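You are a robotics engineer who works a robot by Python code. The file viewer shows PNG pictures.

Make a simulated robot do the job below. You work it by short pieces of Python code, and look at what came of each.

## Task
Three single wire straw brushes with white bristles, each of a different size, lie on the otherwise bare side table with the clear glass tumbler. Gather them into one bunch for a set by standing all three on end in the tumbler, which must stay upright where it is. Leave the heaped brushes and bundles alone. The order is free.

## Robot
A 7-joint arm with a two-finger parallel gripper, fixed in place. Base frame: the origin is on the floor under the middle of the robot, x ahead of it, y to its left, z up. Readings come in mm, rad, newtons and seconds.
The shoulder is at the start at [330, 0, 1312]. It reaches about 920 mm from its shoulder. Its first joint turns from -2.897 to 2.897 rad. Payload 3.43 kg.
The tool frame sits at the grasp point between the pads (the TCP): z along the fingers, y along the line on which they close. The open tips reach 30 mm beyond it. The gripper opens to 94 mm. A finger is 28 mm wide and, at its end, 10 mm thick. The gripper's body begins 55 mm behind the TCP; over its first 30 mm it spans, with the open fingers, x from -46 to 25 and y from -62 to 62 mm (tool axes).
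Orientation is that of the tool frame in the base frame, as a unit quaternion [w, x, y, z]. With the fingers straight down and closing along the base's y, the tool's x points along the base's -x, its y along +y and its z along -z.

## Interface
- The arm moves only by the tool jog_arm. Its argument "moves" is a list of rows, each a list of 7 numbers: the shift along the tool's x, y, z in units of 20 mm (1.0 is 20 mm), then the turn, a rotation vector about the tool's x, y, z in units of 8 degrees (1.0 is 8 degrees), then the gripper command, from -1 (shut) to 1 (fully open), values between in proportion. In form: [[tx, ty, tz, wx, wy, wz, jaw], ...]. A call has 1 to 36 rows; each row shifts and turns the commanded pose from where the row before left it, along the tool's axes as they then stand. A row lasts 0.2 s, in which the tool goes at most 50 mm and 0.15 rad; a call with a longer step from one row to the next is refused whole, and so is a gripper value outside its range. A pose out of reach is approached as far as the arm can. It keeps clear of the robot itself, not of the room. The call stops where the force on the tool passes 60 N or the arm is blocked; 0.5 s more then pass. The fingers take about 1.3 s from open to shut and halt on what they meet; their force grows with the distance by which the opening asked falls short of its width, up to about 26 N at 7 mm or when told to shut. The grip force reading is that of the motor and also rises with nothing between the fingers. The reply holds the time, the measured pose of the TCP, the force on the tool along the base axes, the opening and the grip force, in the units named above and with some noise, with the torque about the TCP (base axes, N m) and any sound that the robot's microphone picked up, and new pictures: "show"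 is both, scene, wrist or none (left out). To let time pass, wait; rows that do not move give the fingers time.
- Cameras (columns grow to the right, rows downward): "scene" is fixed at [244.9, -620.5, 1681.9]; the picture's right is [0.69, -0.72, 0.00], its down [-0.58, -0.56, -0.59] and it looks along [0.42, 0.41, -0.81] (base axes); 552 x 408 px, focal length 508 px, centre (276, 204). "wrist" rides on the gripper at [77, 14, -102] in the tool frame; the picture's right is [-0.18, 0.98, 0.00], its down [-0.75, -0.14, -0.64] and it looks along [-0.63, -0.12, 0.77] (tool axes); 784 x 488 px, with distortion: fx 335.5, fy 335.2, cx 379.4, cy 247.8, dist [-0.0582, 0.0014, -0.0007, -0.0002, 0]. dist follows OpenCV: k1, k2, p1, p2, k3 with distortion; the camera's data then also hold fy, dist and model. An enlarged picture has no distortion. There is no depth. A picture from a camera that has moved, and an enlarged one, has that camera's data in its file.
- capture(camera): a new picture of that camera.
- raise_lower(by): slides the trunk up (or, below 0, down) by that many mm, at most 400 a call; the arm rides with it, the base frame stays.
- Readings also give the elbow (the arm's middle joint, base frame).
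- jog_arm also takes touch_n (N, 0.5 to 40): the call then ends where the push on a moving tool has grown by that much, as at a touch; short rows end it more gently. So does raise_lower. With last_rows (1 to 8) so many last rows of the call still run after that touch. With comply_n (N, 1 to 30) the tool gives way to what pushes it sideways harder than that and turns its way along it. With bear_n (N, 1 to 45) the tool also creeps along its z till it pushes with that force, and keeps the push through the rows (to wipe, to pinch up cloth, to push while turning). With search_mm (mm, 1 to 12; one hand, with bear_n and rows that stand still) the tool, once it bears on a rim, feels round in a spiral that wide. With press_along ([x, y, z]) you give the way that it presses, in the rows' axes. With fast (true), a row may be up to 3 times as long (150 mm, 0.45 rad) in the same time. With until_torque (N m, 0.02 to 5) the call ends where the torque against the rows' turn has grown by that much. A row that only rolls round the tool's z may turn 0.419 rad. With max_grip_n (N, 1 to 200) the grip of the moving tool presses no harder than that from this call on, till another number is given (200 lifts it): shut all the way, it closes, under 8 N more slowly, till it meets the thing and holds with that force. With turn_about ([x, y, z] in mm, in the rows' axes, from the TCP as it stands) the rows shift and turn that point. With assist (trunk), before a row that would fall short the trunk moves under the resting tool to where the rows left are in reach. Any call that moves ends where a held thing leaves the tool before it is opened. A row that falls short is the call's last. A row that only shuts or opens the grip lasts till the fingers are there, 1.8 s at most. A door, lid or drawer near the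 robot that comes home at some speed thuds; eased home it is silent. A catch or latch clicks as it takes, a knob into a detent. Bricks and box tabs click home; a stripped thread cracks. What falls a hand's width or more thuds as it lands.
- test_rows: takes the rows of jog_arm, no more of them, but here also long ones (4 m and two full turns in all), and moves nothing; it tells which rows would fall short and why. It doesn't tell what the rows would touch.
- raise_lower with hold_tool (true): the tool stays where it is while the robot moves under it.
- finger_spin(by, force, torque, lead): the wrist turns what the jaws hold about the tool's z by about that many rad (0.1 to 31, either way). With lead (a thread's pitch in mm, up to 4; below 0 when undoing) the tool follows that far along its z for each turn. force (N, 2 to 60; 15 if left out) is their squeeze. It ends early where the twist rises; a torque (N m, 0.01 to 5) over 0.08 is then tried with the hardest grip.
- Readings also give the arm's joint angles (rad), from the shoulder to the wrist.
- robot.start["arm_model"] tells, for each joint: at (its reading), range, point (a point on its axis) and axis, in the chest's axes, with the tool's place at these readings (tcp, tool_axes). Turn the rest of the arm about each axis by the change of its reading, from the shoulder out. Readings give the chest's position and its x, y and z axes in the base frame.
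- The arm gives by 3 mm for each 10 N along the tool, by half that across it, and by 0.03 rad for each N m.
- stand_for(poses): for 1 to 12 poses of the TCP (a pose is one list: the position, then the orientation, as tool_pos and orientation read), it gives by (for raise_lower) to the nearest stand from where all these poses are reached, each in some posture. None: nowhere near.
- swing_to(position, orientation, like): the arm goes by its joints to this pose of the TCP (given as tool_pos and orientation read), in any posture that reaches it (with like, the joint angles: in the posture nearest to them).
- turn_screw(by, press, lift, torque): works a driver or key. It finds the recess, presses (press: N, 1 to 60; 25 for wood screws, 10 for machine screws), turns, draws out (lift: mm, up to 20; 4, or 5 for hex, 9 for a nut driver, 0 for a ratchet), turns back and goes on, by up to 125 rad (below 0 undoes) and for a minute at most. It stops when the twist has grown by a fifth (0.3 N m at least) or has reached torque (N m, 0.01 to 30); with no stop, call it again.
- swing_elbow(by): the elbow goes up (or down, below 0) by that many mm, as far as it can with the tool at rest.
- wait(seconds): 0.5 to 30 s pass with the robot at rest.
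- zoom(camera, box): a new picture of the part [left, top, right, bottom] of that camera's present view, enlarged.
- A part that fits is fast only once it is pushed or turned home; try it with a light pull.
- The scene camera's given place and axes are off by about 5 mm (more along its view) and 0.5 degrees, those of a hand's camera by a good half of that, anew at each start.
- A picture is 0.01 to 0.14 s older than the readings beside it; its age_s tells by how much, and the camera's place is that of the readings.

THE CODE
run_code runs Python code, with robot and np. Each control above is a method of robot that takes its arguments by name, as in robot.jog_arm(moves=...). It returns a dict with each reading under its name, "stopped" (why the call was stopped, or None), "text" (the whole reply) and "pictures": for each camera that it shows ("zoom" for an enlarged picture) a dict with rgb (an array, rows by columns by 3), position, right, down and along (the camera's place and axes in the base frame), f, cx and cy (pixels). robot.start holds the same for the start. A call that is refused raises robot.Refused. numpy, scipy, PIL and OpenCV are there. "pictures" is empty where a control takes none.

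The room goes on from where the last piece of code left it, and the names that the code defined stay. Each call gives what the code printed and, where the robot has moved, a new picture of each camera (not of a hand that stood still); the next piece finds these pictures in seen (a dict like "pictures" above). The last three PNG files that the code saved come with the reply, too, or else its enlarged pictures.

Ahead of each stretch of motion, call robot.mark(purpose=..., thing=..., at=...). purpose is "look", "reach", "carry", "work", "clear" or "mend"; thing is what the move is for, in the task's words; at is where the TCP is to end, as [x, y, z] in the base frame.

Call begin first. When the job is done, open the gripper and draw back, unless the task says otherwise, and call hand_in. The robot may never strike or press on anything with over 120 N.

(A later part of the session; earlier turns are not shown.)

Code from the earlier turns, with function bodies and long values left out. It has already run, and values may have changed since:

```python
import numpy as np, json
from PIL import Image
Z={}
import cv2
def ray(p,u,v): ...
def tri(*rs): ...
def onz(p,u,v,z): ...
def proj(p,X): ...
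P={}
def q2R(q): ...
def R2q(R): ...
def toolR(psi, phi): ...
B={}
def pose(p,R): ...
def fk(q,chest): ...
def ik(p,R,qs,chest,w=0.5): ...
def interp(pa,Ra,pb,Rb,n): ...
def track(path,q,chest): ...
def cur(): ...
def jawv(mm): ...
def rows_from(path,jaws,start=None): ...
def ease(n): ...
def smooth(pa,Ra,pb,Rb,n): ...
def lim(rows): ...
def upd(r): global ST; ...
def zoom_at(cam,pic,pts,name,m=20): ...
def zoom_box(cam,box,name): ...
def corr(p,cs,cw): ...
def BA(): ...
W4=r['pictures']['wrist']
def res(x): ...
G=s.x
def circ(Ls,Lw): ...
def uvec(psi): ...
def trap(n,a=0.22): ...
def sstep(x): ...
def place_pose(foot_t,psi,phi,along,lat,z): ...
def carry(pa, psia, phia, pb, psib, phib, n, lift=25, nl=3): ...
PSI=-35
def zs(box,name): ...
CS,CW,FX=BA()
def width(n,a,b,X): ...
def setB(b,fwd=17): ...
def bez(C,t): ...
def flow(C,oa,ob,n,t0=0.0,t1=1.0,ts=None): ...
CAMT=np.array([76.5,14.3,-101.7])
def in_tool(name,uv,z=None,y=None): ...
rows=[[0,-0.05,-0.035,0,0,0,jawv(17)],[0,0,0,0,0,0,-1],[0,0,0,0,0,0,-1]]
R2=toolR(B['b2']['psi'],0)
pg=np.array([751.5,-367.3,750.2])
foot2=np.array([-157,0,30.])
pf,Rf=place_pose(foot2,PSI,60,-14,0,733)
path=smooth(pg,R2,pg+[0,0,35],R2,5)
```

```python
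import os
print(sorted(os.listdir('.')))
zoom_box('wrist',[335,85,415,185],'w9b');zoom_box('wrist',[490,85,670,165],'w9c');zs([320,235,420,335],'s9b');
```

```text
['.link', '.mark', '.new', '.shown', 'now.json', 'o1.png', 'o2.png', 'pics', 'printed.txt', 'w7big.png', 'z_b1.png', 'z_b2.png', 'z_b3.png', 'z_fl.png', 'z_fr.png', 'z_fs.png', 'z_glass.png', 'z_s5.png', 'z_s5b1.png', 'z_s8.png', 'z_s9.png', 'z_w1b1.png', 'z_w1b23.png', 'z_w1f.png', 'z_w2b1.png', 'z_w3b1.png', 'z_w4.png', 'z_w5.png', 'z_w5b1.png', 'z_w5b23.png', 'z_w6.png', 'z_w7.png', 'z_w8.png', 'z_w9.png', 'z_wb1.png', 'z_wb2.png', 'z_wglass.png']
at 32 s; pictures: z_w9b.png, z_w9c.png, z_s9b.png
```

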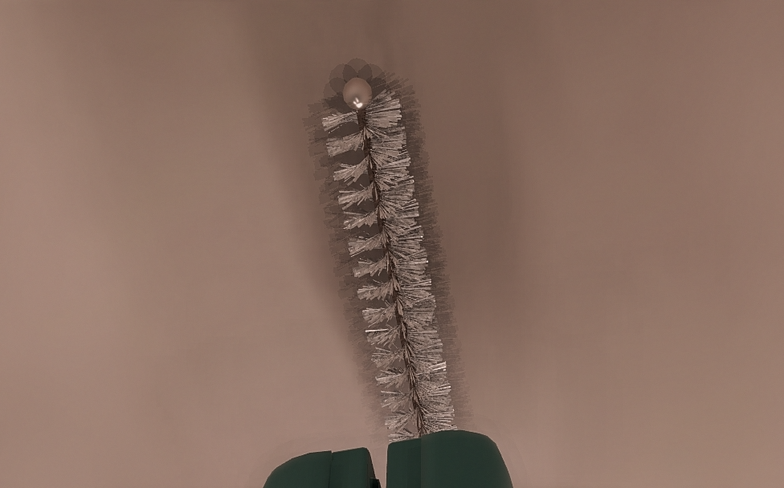

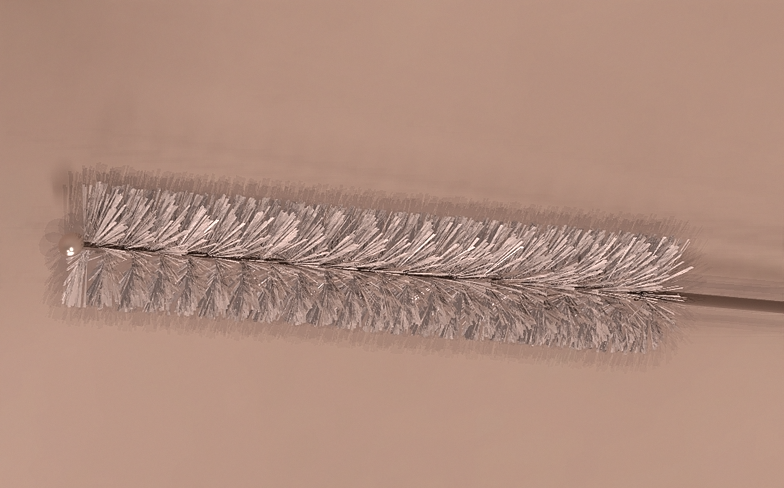

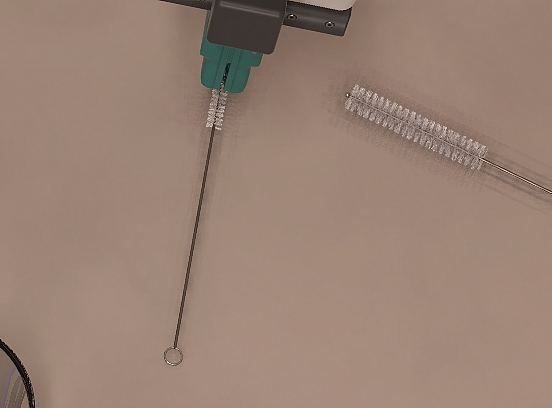

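```python
print(sorted(os.listdir('pics')))
# ball of the small brush: size and shadow
for n,uv,dia in (('w6',(354,74),19.5),('w7',(347,82),27),('w9b',(357,93),29)):
    p=Z[n];print(n,p['f'],p['tool'][0],p['position'],'dia/f',dia/p['f'])
print(tri(ray(corr(Z['w6'],CS,CW),354,74),ray(corr(Z['b2'],CS,CW),223,48)))
print('b3 tip',tri(ray(corr(Z['w9c'],CS,CW),71,248),ray(corr(Z['s9b'],CS,CW),347.5,96)))
print('b3 neck',tri(ray(corr(Z['w9c'],CS,CW),686,299),ray(corr(Z['s9b'],CS,CW),484,159)))
for z in (720,722,724,726): print(z,onz(corr(Z['w9b'],CS,CW),357,93,z),onz(corr(Z['w7'],CS,CW),347,82,z),onz(corr(Z['w6'],CS,CW),354,74,z))
print(onz(corr(Z['s9b'],CS,CW),173,356,719.3))
```

```text
['000_scene.json', '000_scene.png', '000_wrist.json', '000_wrist.png', '001_scene.json', '001_scene.png', '001_wrist.json', '001_wrist.png', '002_zoom.json', '002_zoom.png', '003_zoom.json', '003_zoom.png', '004_zoom.json', '004_zoom.png', '005_zoom.json', '005_zoom.png', '006_zoom.json', '006_zoom.png', '007_zoom.json', '007_zoom.png', '008_zoom.json', '008_zoom.png', '018_zoom.json', '018_zoom.png', '019_zoom.json', '019_zoom.png', '020_zoom.json', '020_zoom.png', '021_scene.json', '021_scene.png', '021_wrist.json', '021_wrist.png', '026_scene.json', '026_scene.png', '026_wrist.json', '026_wrist.png', '027_wrist.json', '027_wrist.png', '028_zoom.json', '028_zoom.png', '029_scene.json', '029_scene.png', '029_wrist.json', '029_wrist.png', '030_zoom.json', '030_zoom.png', '031_zoom.json', '031_zoom.png', '033_wrist.json', '033_wrist.png', '034_zoom.json', '034_zoom.png', '035_scene.json', '035_scene.png', '035_wrist.json', '035_wrist.png', '036_wrist.json', '036_wrist.png', '037_zoom.json', '037_zoom.png', '038_scene.json', '038_scene.png', '038_wrist.json', '038_wrist.png', '040_scene.json',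 '040_scene.png', '040_wrist.json', '040_wrist.png', '041_wrist.json', '041_wrist.png', '042_zoom.json', '042_zoom.png', '043_scene.json', '043_scene.png', '043_wrist.json', '043_wrist.png', '044_scene.json', '044_scene.png', '047_scene.json', '047_scene.png', '047_wrist.json', '047_wrist.png', '048_scene.json', '048_scene.png', '048_wrist.json', '048_wrist.png', '049_zoom.json', '049_zoom.png', '050_zoom.json', '050_zoom.png', '051_scene.json', '051_scene.png', '051_wrist.json', '051_wrist.png', '052_zoom.json', '052_zoom.png', '053_zoom.json', '053_zoom.png', '054_zoom.json', '054_zoom.png', '057_zoom.json', '057_zoom.png', '058_scene.json', '058_scene.png', '058_wrist.json', '058_wrist.png', '060_scene.json', '060_scene.png', '060_wrist.json', '060_wrist.png', '062_zoom.json', '062_zoom.png', '063_scene.json', '063_scene.png', '063_wrist.json', '063_wrist.png', '065_zoom.json', '065_zoom.png', '066_zoom.json', '066_zoom.png', '067_scene.json', '067_scene.png', '067_wrist.json', '067_wrist.png', '069_zoom.json', '069_zoom.png', '070_zoom.json', '070_zoom.png', '071_scene.json', '071_scene.png', '071_wrist.json', '071_wrist.png', '072_zoom.json', '072_zoom.png', '073_zoom.json', '073_zoom.png', '074_zoom.json', '074_zoom.png']
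w6 900.2 [ 751.8 -367.7  756.5] [ 826.2 -340.4  858.9] dia/f 0.021661852921572983
w7 1247.3 [ 751.1 -367.2  751.1] [ 826.6 -341.2  852.6] dia/f 0.021646756995109435
w9b 1601.4 [ 751.  -368.1  786.3] [ 826.2 -339.7  889.2] dia/f 0.018109154489821404
(array([ 776.88, -351.58,  727.  ]), [0.1, 0.1])
b3 tip (array([ 797.99, -417.31,  729.21]), [0.6, 0.6])
b3 neck (array([ 818.35, -490.81,  729.03]), [0.7, 0.7])
720 [ 779.11 -351.69  720.  ] [ 774.99 -353.9   720.  ] [ 774.07 -352.01  720.  ]
722 [ 779.69 -351.56  722.  ] [ 775.81 -353.72  722.  ] [ 774.86 -351.85  722.  ]
724 [ 780.28 -351.42  724.  ] [ 776.62 -353.54  724.  ] [ 775.64 -351.69  724.  ]
726 [ 780.87 -351.29  726.  ] [ 777.44 -353.36  726.  ] [ 776.43 -351.53  726.  ]
[ 627.23 -442.43  719.3 ]
at 32 s; pictures: none, as the robot has not moved
```

```python
def ld(n): return np.array(Image.open(f'pics/{n}.png').convert('RGB'))
ims={k:ld(k+'_wrist') for k in('058','060','063','067')}
def shift(a,b,c,h=14):
    A=cv2.resize(cv2.cvtColor(a,cv2.COLOR_RGB2GRAY)[c[1]-h:c[1]+h,c[0]-h:c[0]+h],None,fx=8,fy=8,interpolation=cv2.INTER_CUBIC)
    m=18;Bm=cv2.resize(cv2.cvtColor(b,cv2.COLOR_RGB2GRAY)[c[1]-h-m:c[1]+h+m,c[0]-h-m:c[0]+h+m],None,fx=8,fy=8,interpolation=cv2.INTER_CUBIC)
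    s=cv2.matchTemplate(Bm,A,cv2.TM_CCOEFF_NORMED);y,x=np.unravel_index(s.argmax(),s.shape);return np.array([x/8-m,y/8-m]),round(float(s.max()),2)
for k in('058','063'):
    print(k,[shift(ims['060'],ims[k],c) for c in((538,155),(694,171),(55,400),(365,148))])
Wc=dict(W4);pt,Rt=np.array([752.6,-368.9,749.0]),R2
Wc['position']=pt+Rt@CAMT;Rw=Z['w7'];Wc.update(right=Rw['right'],down=Rw['down'],along=Rw['along'])
for d in np.eye(3):
    W_=dict(Wc);W_['position']=Wc['position']+Rt@d
    print('per mm tool',d,[proj(W_,X)-proj(Wc,X) for X in(P['b3tip'],P['b3neck'])])
a=np.hstack([cv2.resize(ims[k][115:260,320:440],None,fx=3.4,fy=3.4,interpolation=cv2.INTER_CUBIC) for k in('058','060','063')]);Image.fromarray(a).save('cmp.png')
sc=[ld(k+'_scene') for k in('058','060','063','067')]
a=np.hstack([cv2.resize(s[235:335,330:380],None,fx=6,fy=6,interpolation=cv2.INTER_CUBIC) for s in sc]);Image.fromarray(a).save('cmp2.png')
```

```text
058 [(array([-4.12, -6.62]), 0.83), (array([-9.  , -6.62]), 0.83), (array([ 2.62, -3.38]), 0.94), (array([ 2.62, -6.38]), 0.85)]
063 [(array([ 2.25, -0.62]), 0.84), (array([ 1.5 , -0.75]), 0.82), (array([ 0.75, -0.75]), 0.98), (array([ 4.88, -1.38]), 0.84)]
per mm tool [1. 0. 0.] [array([-0.27,  2.46]), array([-0.92,  2.13])]
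per mm tool [0. 1. 0.] [array([-2.61,  0.41]), array([-2.28,  0.32])]
per mm tool [0. 0. 1.] [array([0.95, 1.  ]), array([1.68, 1.09])]
at 32 s; pictures: cmp.png, cmp2.png
```

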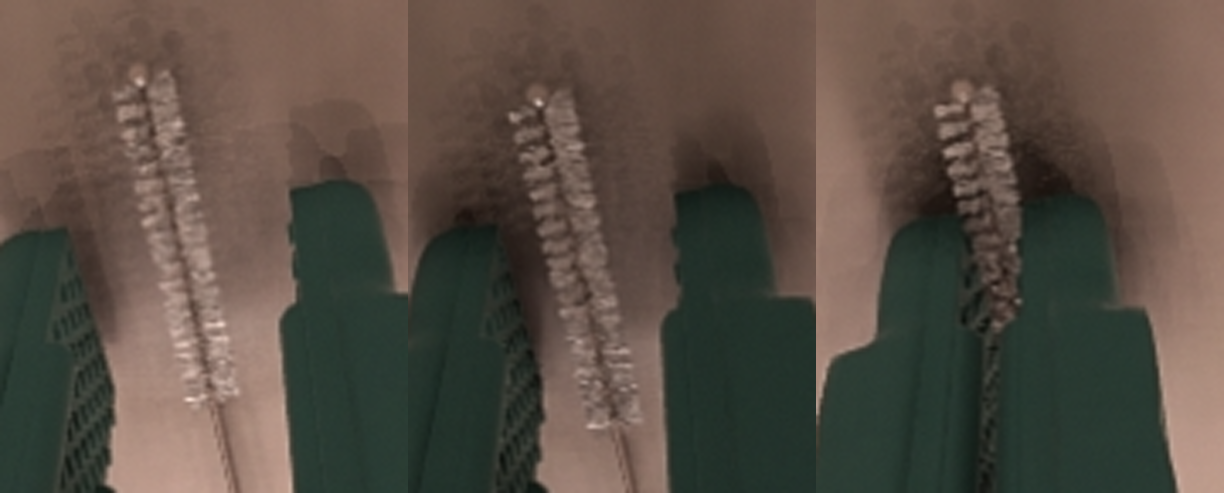

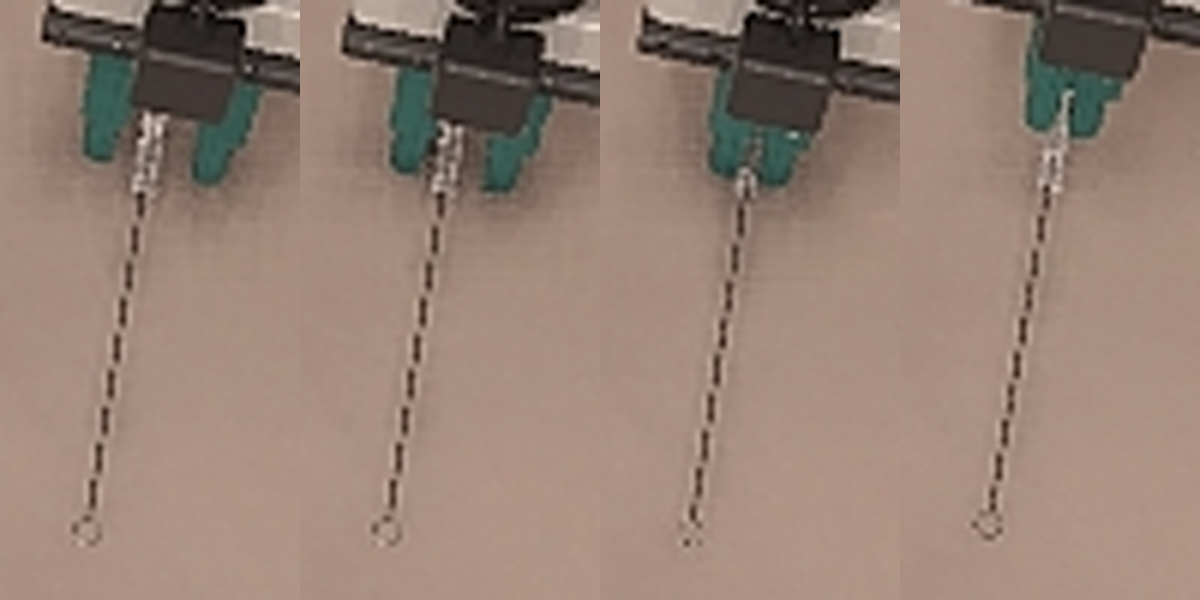

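```python
robot.mark(purpose='mend',thing='small straw brush',at=[751.5,-367.3,750.2])
j=jawv(20)
rows=[[0,0.005,d/20,0,0,0,j] for d in (3,5,5,5,5,5,3,2,1,.8,.8,.8,.8,.8,.8)]
r=upd(robot.jog_arm(moves=rows,touch_n=2.0,max_grip_n=200,show='wrist'))
if r['stopped']:
    JG=jawv(2.0)
    r=upd(robot.jog_arm(moves=[[0,0,0,0,0,0,JG]]))
    zoom_box('wrist',[310,120,440,250],'w10');zs([320,235,420,335],'s10');
```

```text
time_s: 35.1
tool_pos: [751.3, -368.3, 748.9]
orientation: [-0.001, 0.963, 0.268, -0.003]
force: [-1.2, 0.4, 1.7]
moment: [-0.01, 0.0, 0.01]
opening: 20.2
grasp_force: 0.1
joint angles: [0.019, 1.419, 1.609, 1.286, -1.443, -1.494, 1.286]
elbow: [694.2, -44.5, 986.0]
joints allow a turn about the tool's z of: [1.571, -4.363]
trunk travel left (down, up): [-238.0, 372.0]
chest position: [330.5, -1.1, 1043.4]
chest axes: [[1.0, 0.0, -0.0002], [0.0, 1.0, 0.0], [0.0002, 0.0, 1.0]]
stopped in row 15: the force on the tool changed by as much as was asked; the commanded pose now lies on the row's line, as far along as the tool got
time_s: 36.7
tool_pos: [751.1, -368.0, 748.8]
orientation: [-0.001, 0.963, 0.27, -0.002]
force: [0.1, -0.4, 1.1]
mean force: [0.28, -0.33, 1.19]
moment: [-0.09, 0.09, -0.02]
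opening: 5.5
grasp_force: 13.5
joint angles: [0.019, 1.421, 1.609, 1.288, -1.442, -1.494, 1.281]
elbow: [694.2, -44.5, 986.0]
joints allow a turn about the tool's z of: [1.571, -4.363]
trunk travel left (down, up): [-238.0, 372.0]
chest position: [330.5, -1.1, 1043.4]
chest axes: [[1.0, 0.0, -0.0002], [0.0, 1.0, 0.0], [0.0002, 0.0, 1.0]]
at 37 s; pictures: scene, wrist, z_w10.png, z_s10.png
```

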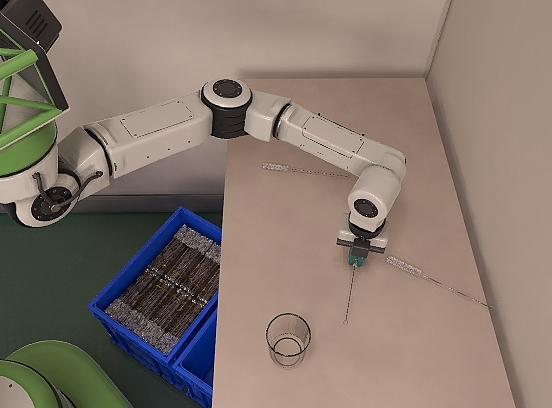

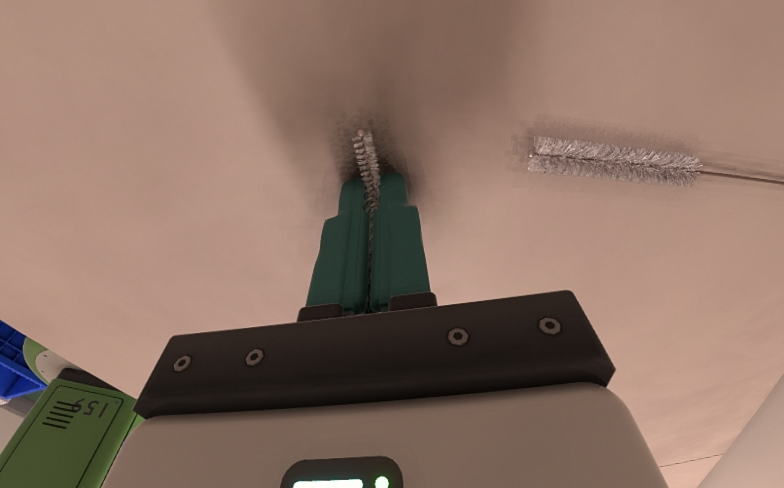

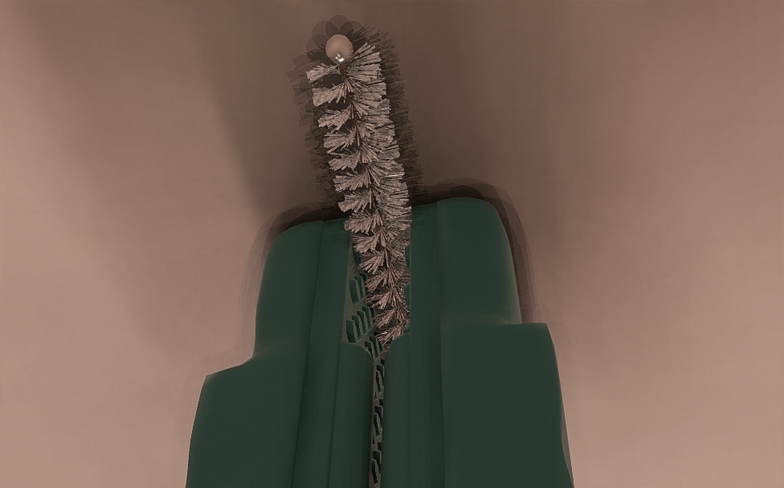

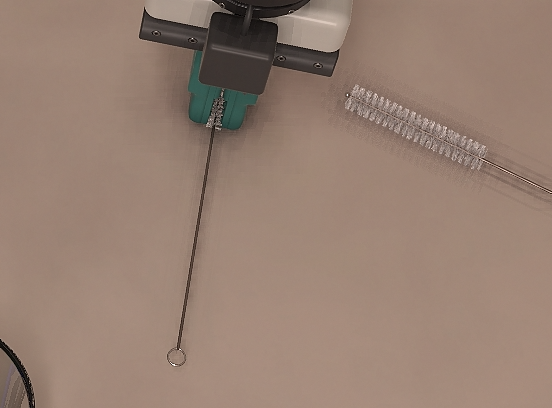

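```python
pg=np.array([751.3,-367.8,750.0])
robot.mark(purpose='carry',thing='small straw brush',at=[float(v) for v in pf])
path=smooth(pg,R2,pg+[0,0,15],R2,3)
r=upd(robot.jog_arm(moves=rows_from(path,JG,(pg,R2))));CMD=path[-1]
zoom_box('wrist',[310,120,440,250],'w11a')
r=robot.wait(seconds=0.7);print(r['time_s'],r['opening'],r['grasp_force']);ST=r
zoom_box('wrist',[310,120,440,250],'w11b');zs([320,235,420,335],'s11');
```

```text
time_s: 37.6
tool_pos: [751.6, -367.7, 764.1]
orientation: [-0.002, 0.963, 0.268, 0.0]
force: [0.6, 0.8, 0.0]
moment: [0.01, -0.04, 0.01]
opening: 5.5
grasp_force: 13.5
joint angles: [0.017, 1.44, 1.593, 1.3, -1.449, -1.517, 1.276]
elbow: [696.3, -43.6, 996.6]
joints allow a turn about the tool's z of: [1.571, -4.363]
trunk travel left (down, up): [-238.0, 372.0]
chest position: [330.5, -1.1, 1043.4]
chest axes: [[1.0, 0.0, -0.0002], [0.0, 1.0, 0.0], [0.0002, 0.0, 1.0]]
38.3 5.5 13.6
at 38 s; pictures: scene, wrist, z_w11a.png, z_w11b.png, z_s11.png
```

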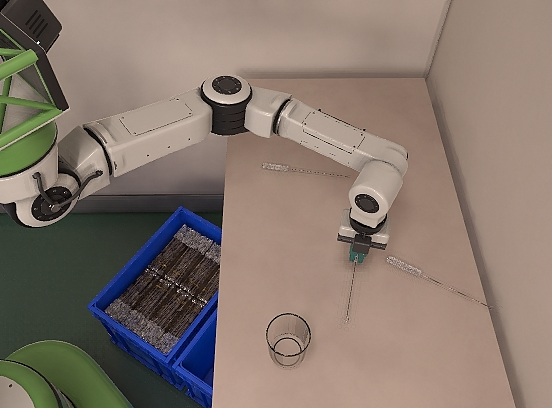

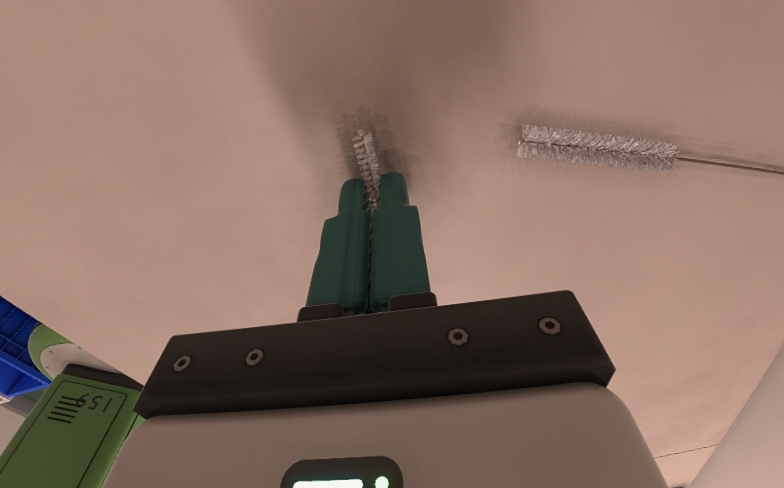

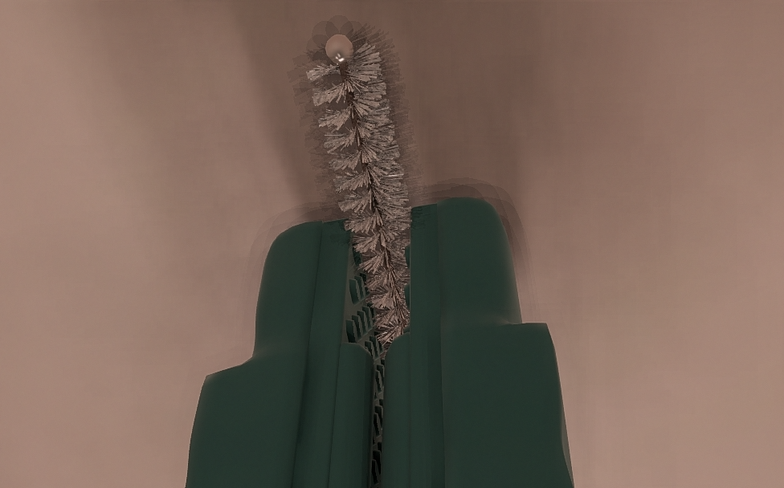

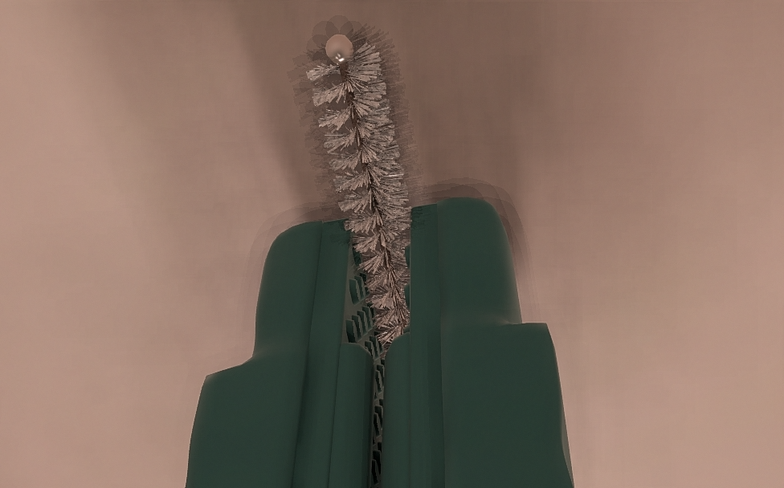

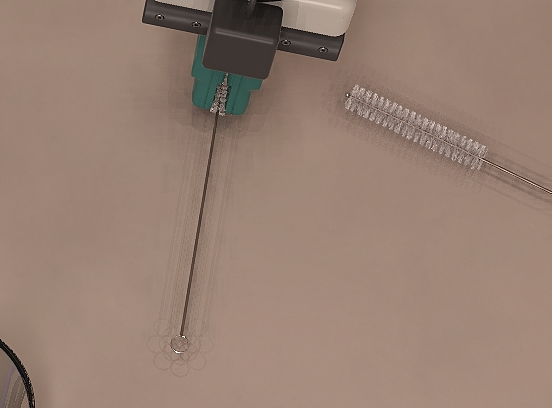

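```python
pc,Rc=CMD
L=onz(corr(Z['s11'],CS,CW),179.5,343,720.8+14.5);Lt=Rc.T@(L-pc);print('loop in tool',Lt)
foot2=np.array([Lt[0]-5,Lt[1],29.5]);print(foot2)
def bez_arc(C,n,a=0.25):
    tt=np.linspace(0,1,400);pp=np.array([bez(C,t) for t in tt]);s=np.r_[0,np.cumsum(np.linalg.norm(np.diff(pp,axis=0),axis=1))];s/=s[-1]
    u=trap(n,a);return [bez(C,t) for t in np.interp(u,s,tt)],u
def carry_in(pc,oa,foot,ob,Fend,n,top=900,t0=0.05,t1=0.8):
    F0=pc+toolR(*oa)@foot
    C=[F0,np.r_[F0[:2],top-40],np.r_[(F0[:2]+Fend[:2])/2,top],np.r_[Fend[:2],top],np.r_[Fend[:2],top-30],Fend]
    Fs,u=bez_arc(C,n);path=[]
    for F,t in zip(Fs,u):
        s=np.clip((t-t0)/(t1-t0),0,1);s=0.6*s+0.4*sstep(s)
        R=toolR(oa[0]+(ob[0]-oa[0])*s,oa[1]+(ob[1]-oa[1])*s);path.append((F-R@foot,R))
    return path,np.array(Fs)
def clearance(path,foot):
    out=[]
    a=np.linspace(0,6.283,90);rim=np.c_[G[0]+38.7*np.cos(a),G[1]+38.7*np.sin(a),0*a+G[2]]
    for p,R in path:
        Fw=p+R@foot;H=p+R@[0,0,27];S_=Fw+np.linspace(0,1,80)[:,None]*(H-Fw)
        out.append(np.linalg.norm(S_[:,None]-rim[None],axis=2).min())
    return np.round(out)
def gpt(along,lat,z,psi=None):
    psi=PSI if psi is None else psi
    return np.array([G[0],G[1],z])+uvec(psi)*along+uvec(psi+90)*lat
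path,Fs=carry_in(pc,(B['b2']['psi'],0),foot2,(PSI,56),gpt(-18,0,752),24,top=885)
rows=rows_from(path,JG,CMD);print(lim(rows));print(Fs[::2]);print(clearance(path,foot2));print(np.array([p for p,R in path])[::2])
print(robot.test_rows(moves=rows)['text'])
```

```text
loop in tool [-144.47    1.2    29.7 ]
[-149.47    1.2    29.5 ]
(24, np.float64(27.9), np.float64(0.123))
[[ 623.91 -446.01  737.61]
 [ 623.14 -445.7   753.6 ]
 [ 618.59 -443.84  780.87]
 [ 607.41 -439.3   810.62]
 [ 589.47 -432.    836.36]
 [ 565.54 -422.27  855.57]
 [ 537.15 -410.73  865.13]
 [ 508.87 -399.23  857.25]
 [ 494.25 -393.29  829.71]
 [ 490.38 -391.71  797.86]
 [ 489.74 -391.45  770.13]
 [ 489.71 -391.44  754.11]]
[116. 112. 106.  98.  89.  80.  71.  63.  57.  52.  50.  50.  53.  55.
  56.  44.  31.  23.  26.  31.  24.  19.  16.  14.]
[[ 751.29 -367.8   767.11]
 [ 750.9  -368.42  783.94]
 [ 750.63 -381.1   823.81]
 [ 740.97 -399.04  871.88]
 [ 717.42 -416.92  917.68]
 [ 679.7  -430.07  956.18]
 [ 631.6  -434.82  982.23]
 [ 582.18 -431.39  986.88]
 [ 549.57 -426.84  967.66]
 [ 539.5  -424.64  938.28]
 [ 538.87 -424.39  910.54]
 [ 538.83 -424.37  894.52]]
every row is in reach
at 38 s; pictures: scene, wrist
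```

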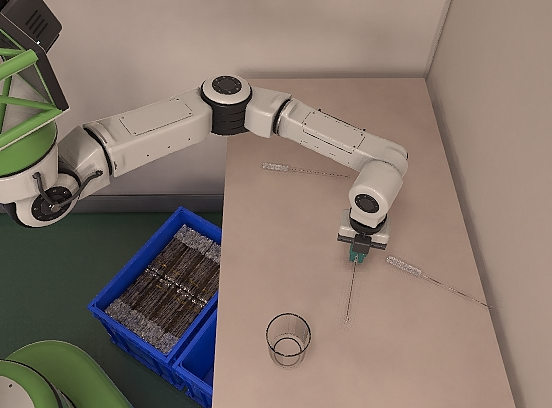

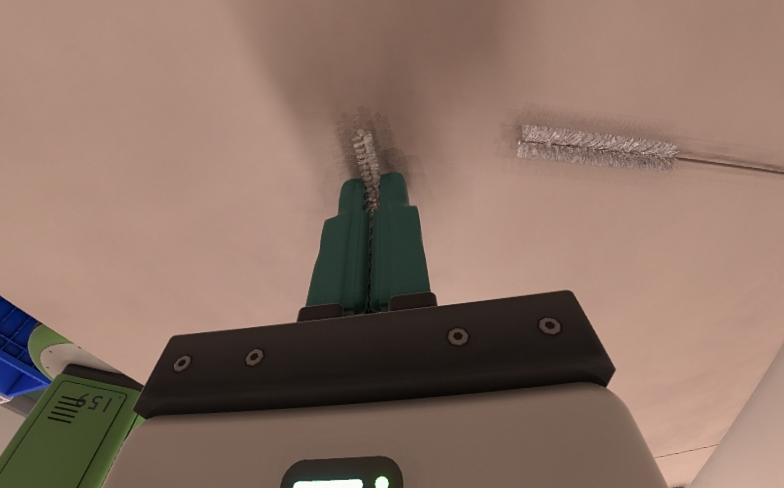

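```python
pf,Rf=place_pose(foot2,PSI,56,-22,0,734)
robot.mark(purpose='carry',thing='small straw brush',at=[float(v) for v in pf])
r=upd(robot.jog_arm(moves=rows));CMD=path[-1]
p=zs([245,285,365,375],'s12');zoom_box('wrist',[310,120,440,250],'w12')
def overlay(name,foot,cmd,out):
    q=corr(Z[name],CS,CW);im=Z[name]['rgb'].copy()
    for X in (cmd[0]+cmd[1]@(foot+[5,0,0]),cmd[0]+cmd[1]@[-17,0,27]):
        uv=proj(q,X);cv2.circle(im,(int(round(uv[0])),int(round(uv[1]))),2,(255,0,0),-1)
    Image.fromarray(im).resize((1104,816),Image.LANCZOS).save(out)
overlay('s12',foot2,CMD,'o1.png')
```

```text
time_s: 43.5
tool_pos: [539.4, -425.7, 893.3]
orientation: [0.142, 0.844, -0.266, 0.444]
force: [-0.7, 0.1, 1.1]
moment: [0.02, 0.03, 0.03]
opening: 5.5
grasp_force: 14.0
joint angles: [0.351, 1.845, 1.702, 2.227, -0.82, -1.702, 1.143]
elbow: [655.6, -156.2, 1138.7]
joints allow a turn about the tool's z of: [1.047, -4.538]
trunk travel left (down, up): [-238.0, 372.0]
chest position: [330.3, -0.0, 1043.4]
chest axes: [[1.0, 0.0, -0.0002], [0.0, 1.0, 0.0001], [0.0002, -0.0001, 1.0]]
at 44 s; pictures: scene, wrist, z_s12.png, z_w12.png, o1.png
```

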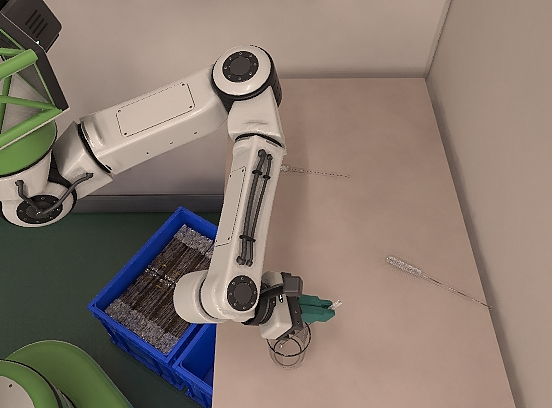

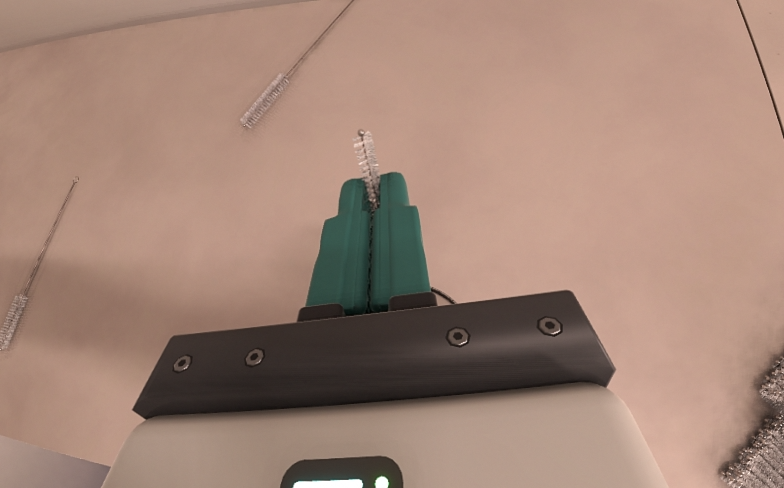

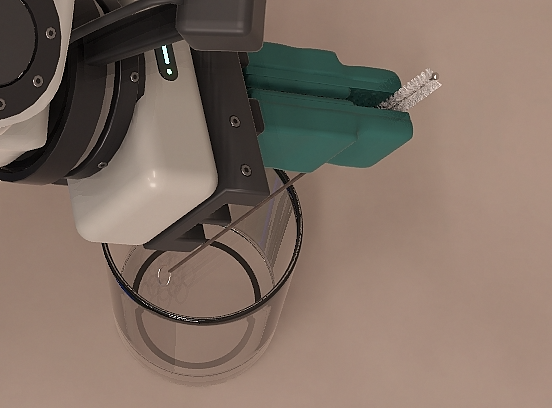

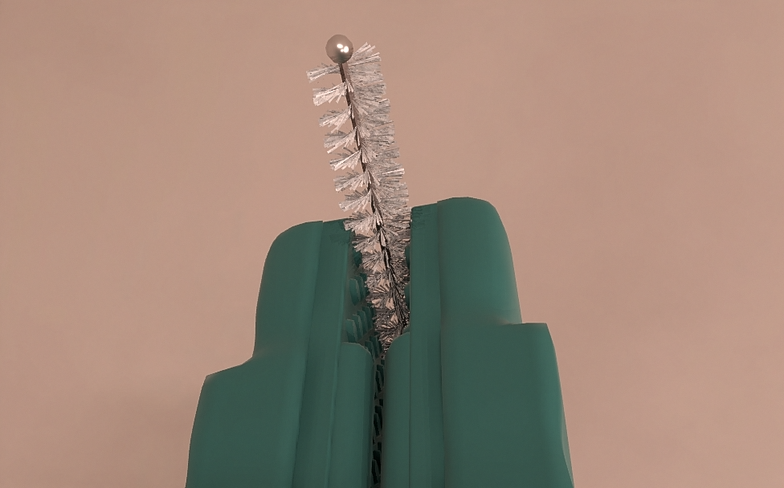

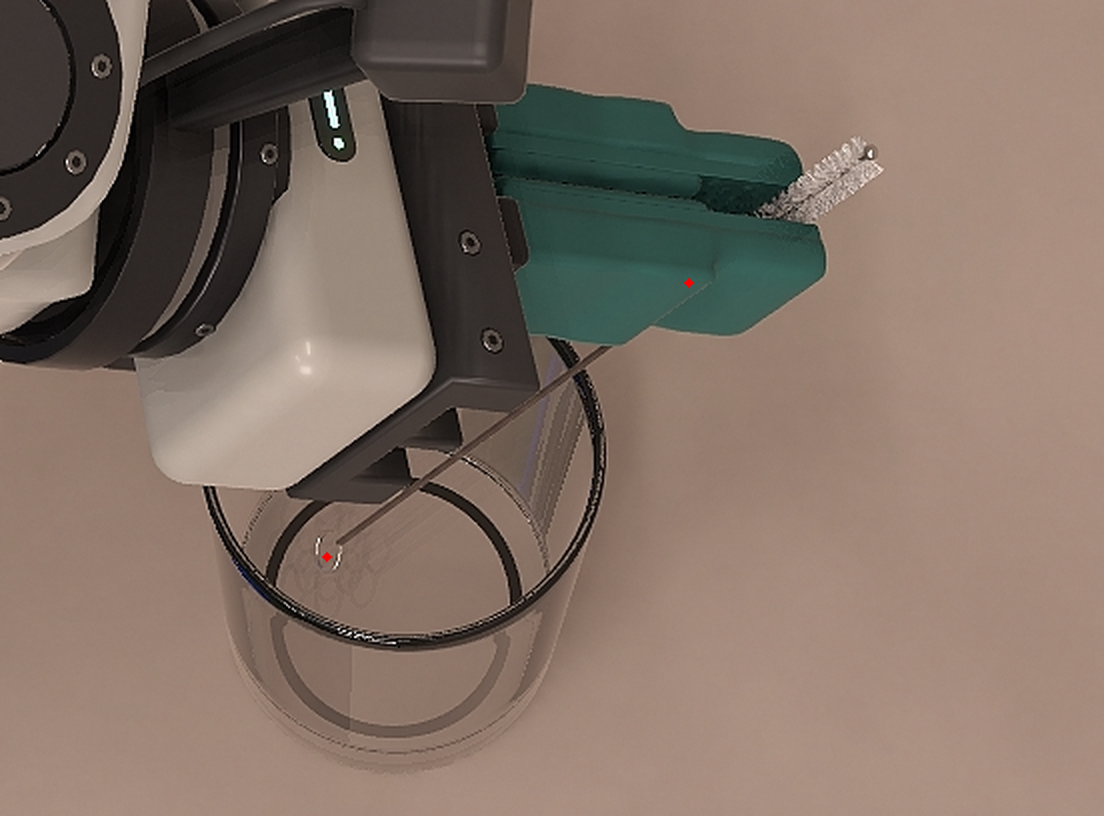

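```python
pf,Rf=place_pose(foot2,PSI,56,-22,0,733.5)
path=smooth(*CMD,pf,Rf,5);print(clearance(path,foot2))
r=upd(robot.jog_arm(moves=rows_from(path,JG,CMD)));CMD=path[-1]
zs([245,285,365,375],'s13')
if r['stopped'] is None and r['grasp_force']>8:
    robot.mark(purpose='clear',thing='small straw brush',at=[float(v) for v in pf])
    r=upd(robot.jog_arm(moves=[[0,0,0,0,0,0,jawv(22)]]))
    zs([245,285,365,375],'s14');
```

```text
[14. 12. 10.  8.  8.]
time_s: 44.9
tool_pos: [535.0, -422.5, 874.1]
orientation: [0.142, 0.844, -0.266, 0.444]
force: [-0.2, 0.5, -0.3]
moment: [-0.01, -0.01, 0.03]
opening: 5.5
grasp_force: 13.6
joint angles: [0.37, 1.812, 1.742, 2.234, -0.778, -1.716, 1.115]
elbow: [655.3, -162.9, 1124.3]
joints allow a turn about the tool's z of: [1.047, -4.538]
trunk travel left (down, up): [-238.0, 372.0]
chest position: [330.3, -0.0, 1043.4]
chest axes: [[1.0, 0.0, -0.0002], [0.0, 1.0, 0.0001], [0.0002, -0.0001, 1.0]]
time_s: 45.8
tool_pos: [535.2, -422.5, 873.7]
orientation: [0.142, 0.844, -0.266, 0.444]
force: [0.5, -0.6, -0.4]
mean force: [0.0, 0.01, -0.23]
moment: [0.02, 0.04, 0.04]
opening: 21.7
grasp_force: 0.1
joint angles: [0.37, 1.81, 1.744, 2.234, -0.777, -1.714, 1.115]
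elbow: [655.3, -162.9, 1124.3]
joints allow a turn about the tool's z of: [1.047, -4.538]
trunk travel left (down, up): [-238.0, 372.0]
chest position: [330.3, -0.0, 1043.4]
chest axes: [[1.0, 0.0, -0.0002], [0.0, 1.0, 0.0001], [0.0002, -0.0001, 1.0]]
at 46 s; pictures: scene, wrist, z_s13.png, z_s14.png
```

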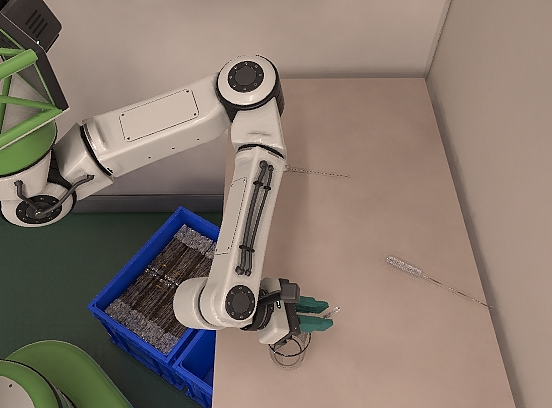

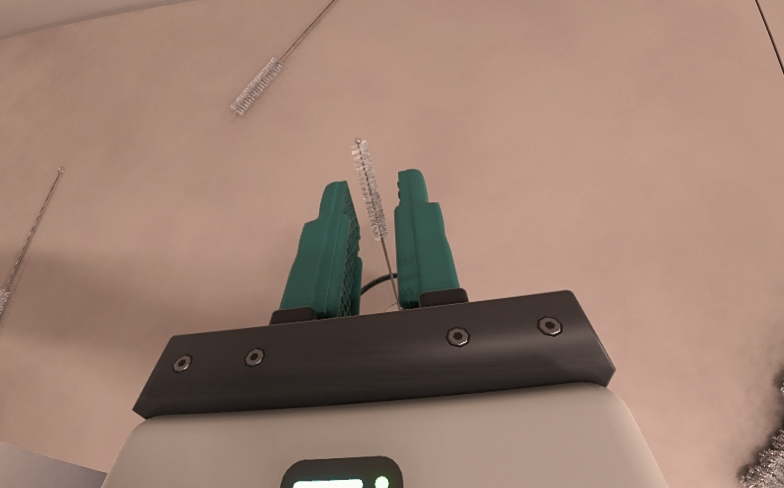

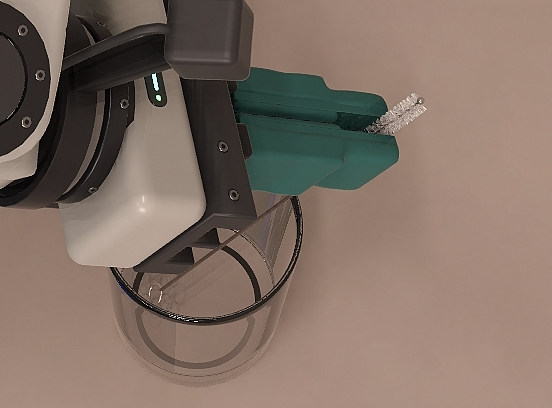

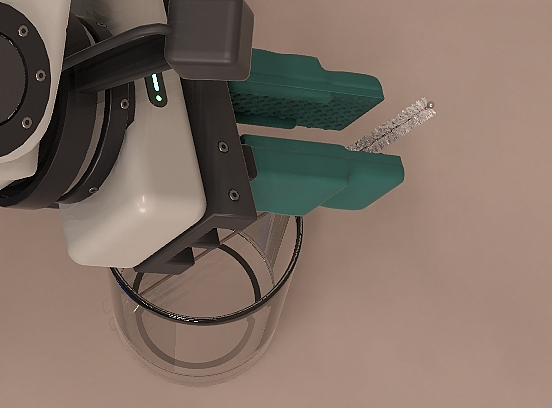

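```python
TZ=720.3;setB('b3',18)
g=B['b3']['g'];pa=g+[0,0,6.5];pc,Rc=CMD
C=[pc,pc-Rc[:,2]*30+[0,0,90],(pc+pa)/2*[1,1,0]+[0,30,1010],pa+[0,0,200],pa+[0,0,90],pa]
Ps,u=bez_arc(C,28,0.25)
path=[]
for p_,t in zip(Ps,u):
    s=np.clip((t-0.05)/(0.93-0.05),0,1);s=0.75*s+0.25*sstep(s)
    path.append((p_,toolR(PSI+(B['b3']['psi']-PSI)*s,56*(1-s))))
rows=rows_from(path,[jawv(22)]*6+[jawv(30)]*22,CMD);print(lim(rows))
def seg(a,b,n=40): return a+np.linspace(0,1,n)[:,None]*(b-a)
def handpts(p,R,half=25):
    L=[[x,y,z] for x in(-17,14) for y in(-half,0,half) for z in(30,0,-30)]+[[x,y,z] for x in(-46,25) for y in(-62,-30,0,30,62) for z in(-55,-85)]+[[100,14,-90]]
    return p+np.array(L)@R.T
def standing(L,psi=None,lat=0):
    F=gpt(-31,lat,732,psi);d=gpt(37,lat,G[2],psi)-F;return seg(F,F+d/np.linalg.norm(d)*L)
IN=[standing(186)]
def hclear(path): return np.round([np.linalg.norm(handpts(p,R)[:,None]-np.vstack(IN)[None],axis=2).min() for p,R in path])
print(hclear(path));print(np.array(Ps)[::3])
t=robot.test_rows(moves=rows+[[0,0,0.4,0,0,0,jawv(30)]])['text'];print(t)
```

```text
b3 {'e': array([-0.26,  0.97,  0.  ]), 'psi': np.float64(104.85210535848249), 'g': array([ 814.49, -470.81,  750.3 ])}
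(28, np.float64(20.8), np.float64(0.146))
[ 10.  15.  23.  32.  37.  38.  44.  56.  71.  87. 102. 114. 117. 117.
 120. 125. 134. 145. 156. 167. 170. 170. 171. 171. 171. 173. 174. 174.]
[[ 535.15 -421.78  876.19]
 [ 536.83 -418.2   908.33]
 [ 574.01 -418.07  950.7 ]
 [ 633.53 -425.79  965.93]
 [ 694.15 -437.58  958.73]
 [ 748.71 -450.84  932.14]
 [ 789.43 -462.5   886.85]
 [ 810.   -469.2   828.79]
 [ 814.38 -470.77  777.08]
 [ 814.49 -470.81  756.8 ]]
every row is in reach
at 46 s; pictures: scene, wrist
```

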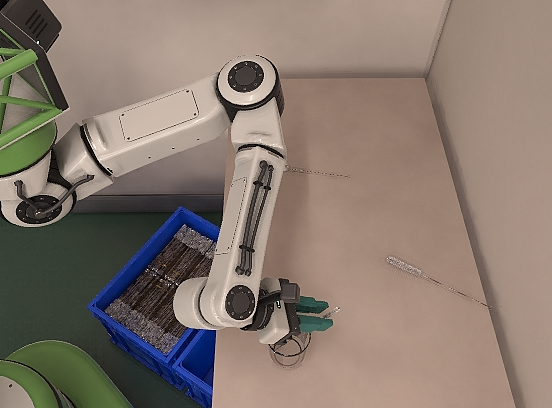

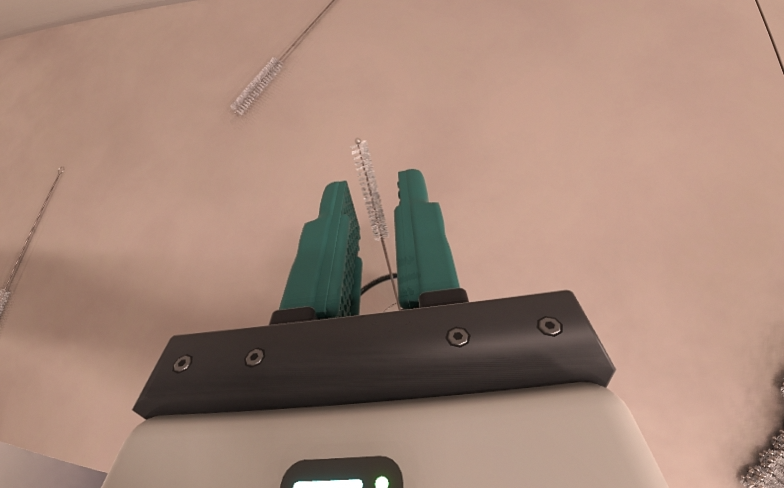

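```python
robot.mark(purpose='reach',thing='large straw brush',at=[float(v) for v in g])
r=upd(robot.jog_arm(moves=rows));CMD=path[-1]
zoom_box('wrist',[290,50,460,290],'w15');zs([255,285,375,375],'s15');
```

```text
time_s: 51.8
tool_pos: [814.6, -473.0, 756.9]
orientation: [-0.004, 0.61, 0.792, 0.001]
force: [0.3, 0.3, -0.1]
moment: [0.02, -0.03, 0.0]
opening: 29.4
grasp_force: 0.0
joint angles: [0.442, 1.428, 1.477, 0.508, -1.421, -1.497, 0.365]
elbow: [646.9, -191.3, 993.5]
joints allow a turn about the tool's z of: [2.618, -3.316]
trunk travel left (down, up): [-238.0, 372.0]
chest position: [329.7, -0.7, 1043.1]
chest axes: [[1.0, 0.0, -0.0002], [0.0, 1.0, 0.0001], [0.0002, -0.0001, 1.0]]
at 52 s; pictures: scene, wrist, z_w15.png, z_s15.png
```

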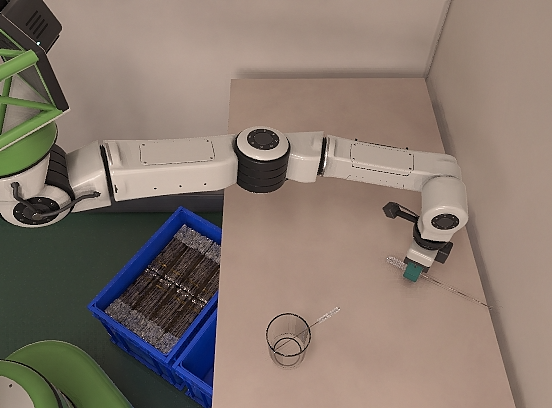

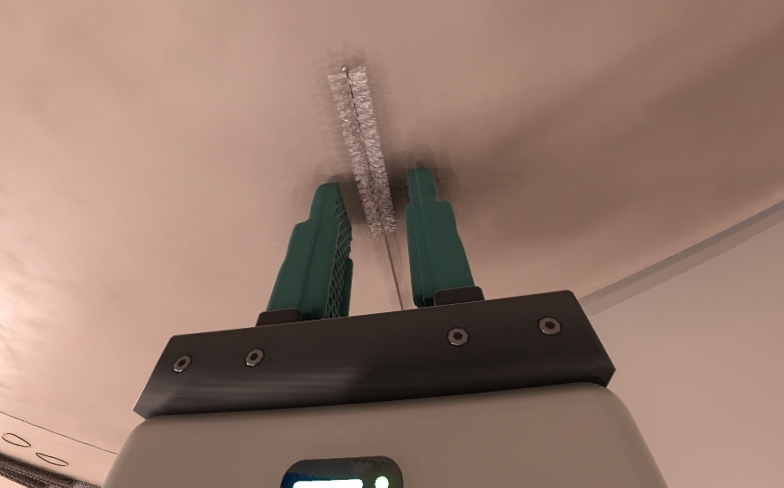

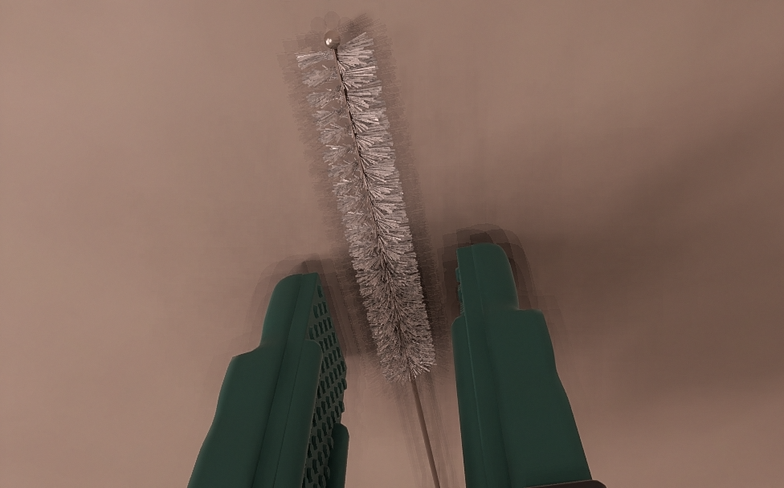

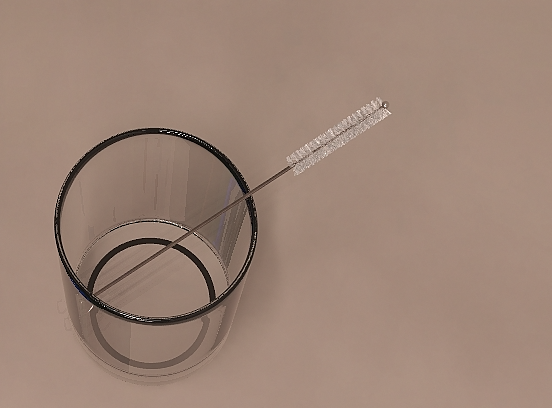

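```python
w=[in_tool('w15',uv,z=31.8) for uv in((333,40),(413,377),(436,480))];print(w)
dy=float(np.clip(np.interp(-3,[w[1][0],w[0][0]],[w[1][1],w[0][1]])+0.4,-2,2));print(dy)
j=jawv(24)
rows=[[0,dy/40,0.1,0,0,0,j]]*2+[[0,0,0.04,0,0,0,j]]*8
r=upd(robot.jog_arm(moves=rows,touch_n=2.0))
if r['stopped']:
    JG=jawv(4.5)
    r=upd(robot.jog_arm(moves=[[0,0,0,0,0,0,JG]]))
    zoom_box('wrist',[290,50,460,290],'w16');zs([378,240,508,325],'s16');
```

```text
[array([54.73, -1.35, 31.8 ]), array([-23.7 ,  -0.44,  31.8 ]), array([-62.16,  -0.4 ,  31.8 ])]
-0.27758479651724755
time_s: 53.5
tool_pos: [813.7, -470.8, 749.7]
orientation: [-0.003, 0.61, 0.792, 0.001]
force: [-1.1, -0.3, 2.1]
moment: [0.04, -0.02, 0.02]
opening: 23.7
grasp_force: 0.0
joint angles: [0.442, 1.419, 1.475, 0.506, -1.414, -1.491, 0.365]
elbow: [648.3, -190.2, 991.3]
joints allow a turn about the tool's z of: [2.618, -3.316]
trunk travel left (down, up): [-237.0, 373.0]
chest position: [329.7, -0.7, 1043.1]
chest axes: [[1.0, 0.0, -0.0002], [0.0, 1.0, 0.0], [0.0002, 0.0, 1.0]]
stopped in row 6: the force on the tool changed by as much as was asked; the commanded pose now lies on the row's line, as far along as the tool got
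time_s: 54.5
tool_pos: [813.7, -472.5, 750.9]
orientation: [-0.003, 0.61, 0.792, 0.001]
force: [-0.2, -0.5, 0.9]
mean force: [-0.01, 0.38, 1.23]
moment: [-0.01, 0.02, -0.01]
opening: 10.5
grasp_force: 18.3
joint angles: [0.443, 1.419, 1.475, 0.503, -1.414, -1.489, 0.367]
elbow: [648.3, -190.2, 991.3]
joints allow a turn about the tool's z of: [2.618, -3.316]
trunk travel left (down, up): [-237.0, 373.0]
chest position: [329.7, -0.7, 1043.1]
chest axes: [[1.0, 0.0, -0.0002], [0.0, 1.0, 0.0001], [0.0002, -0.0001, 1.0]]
at 55 s; pictures: scene, wrist, z_w16.png, z_s16.png
```

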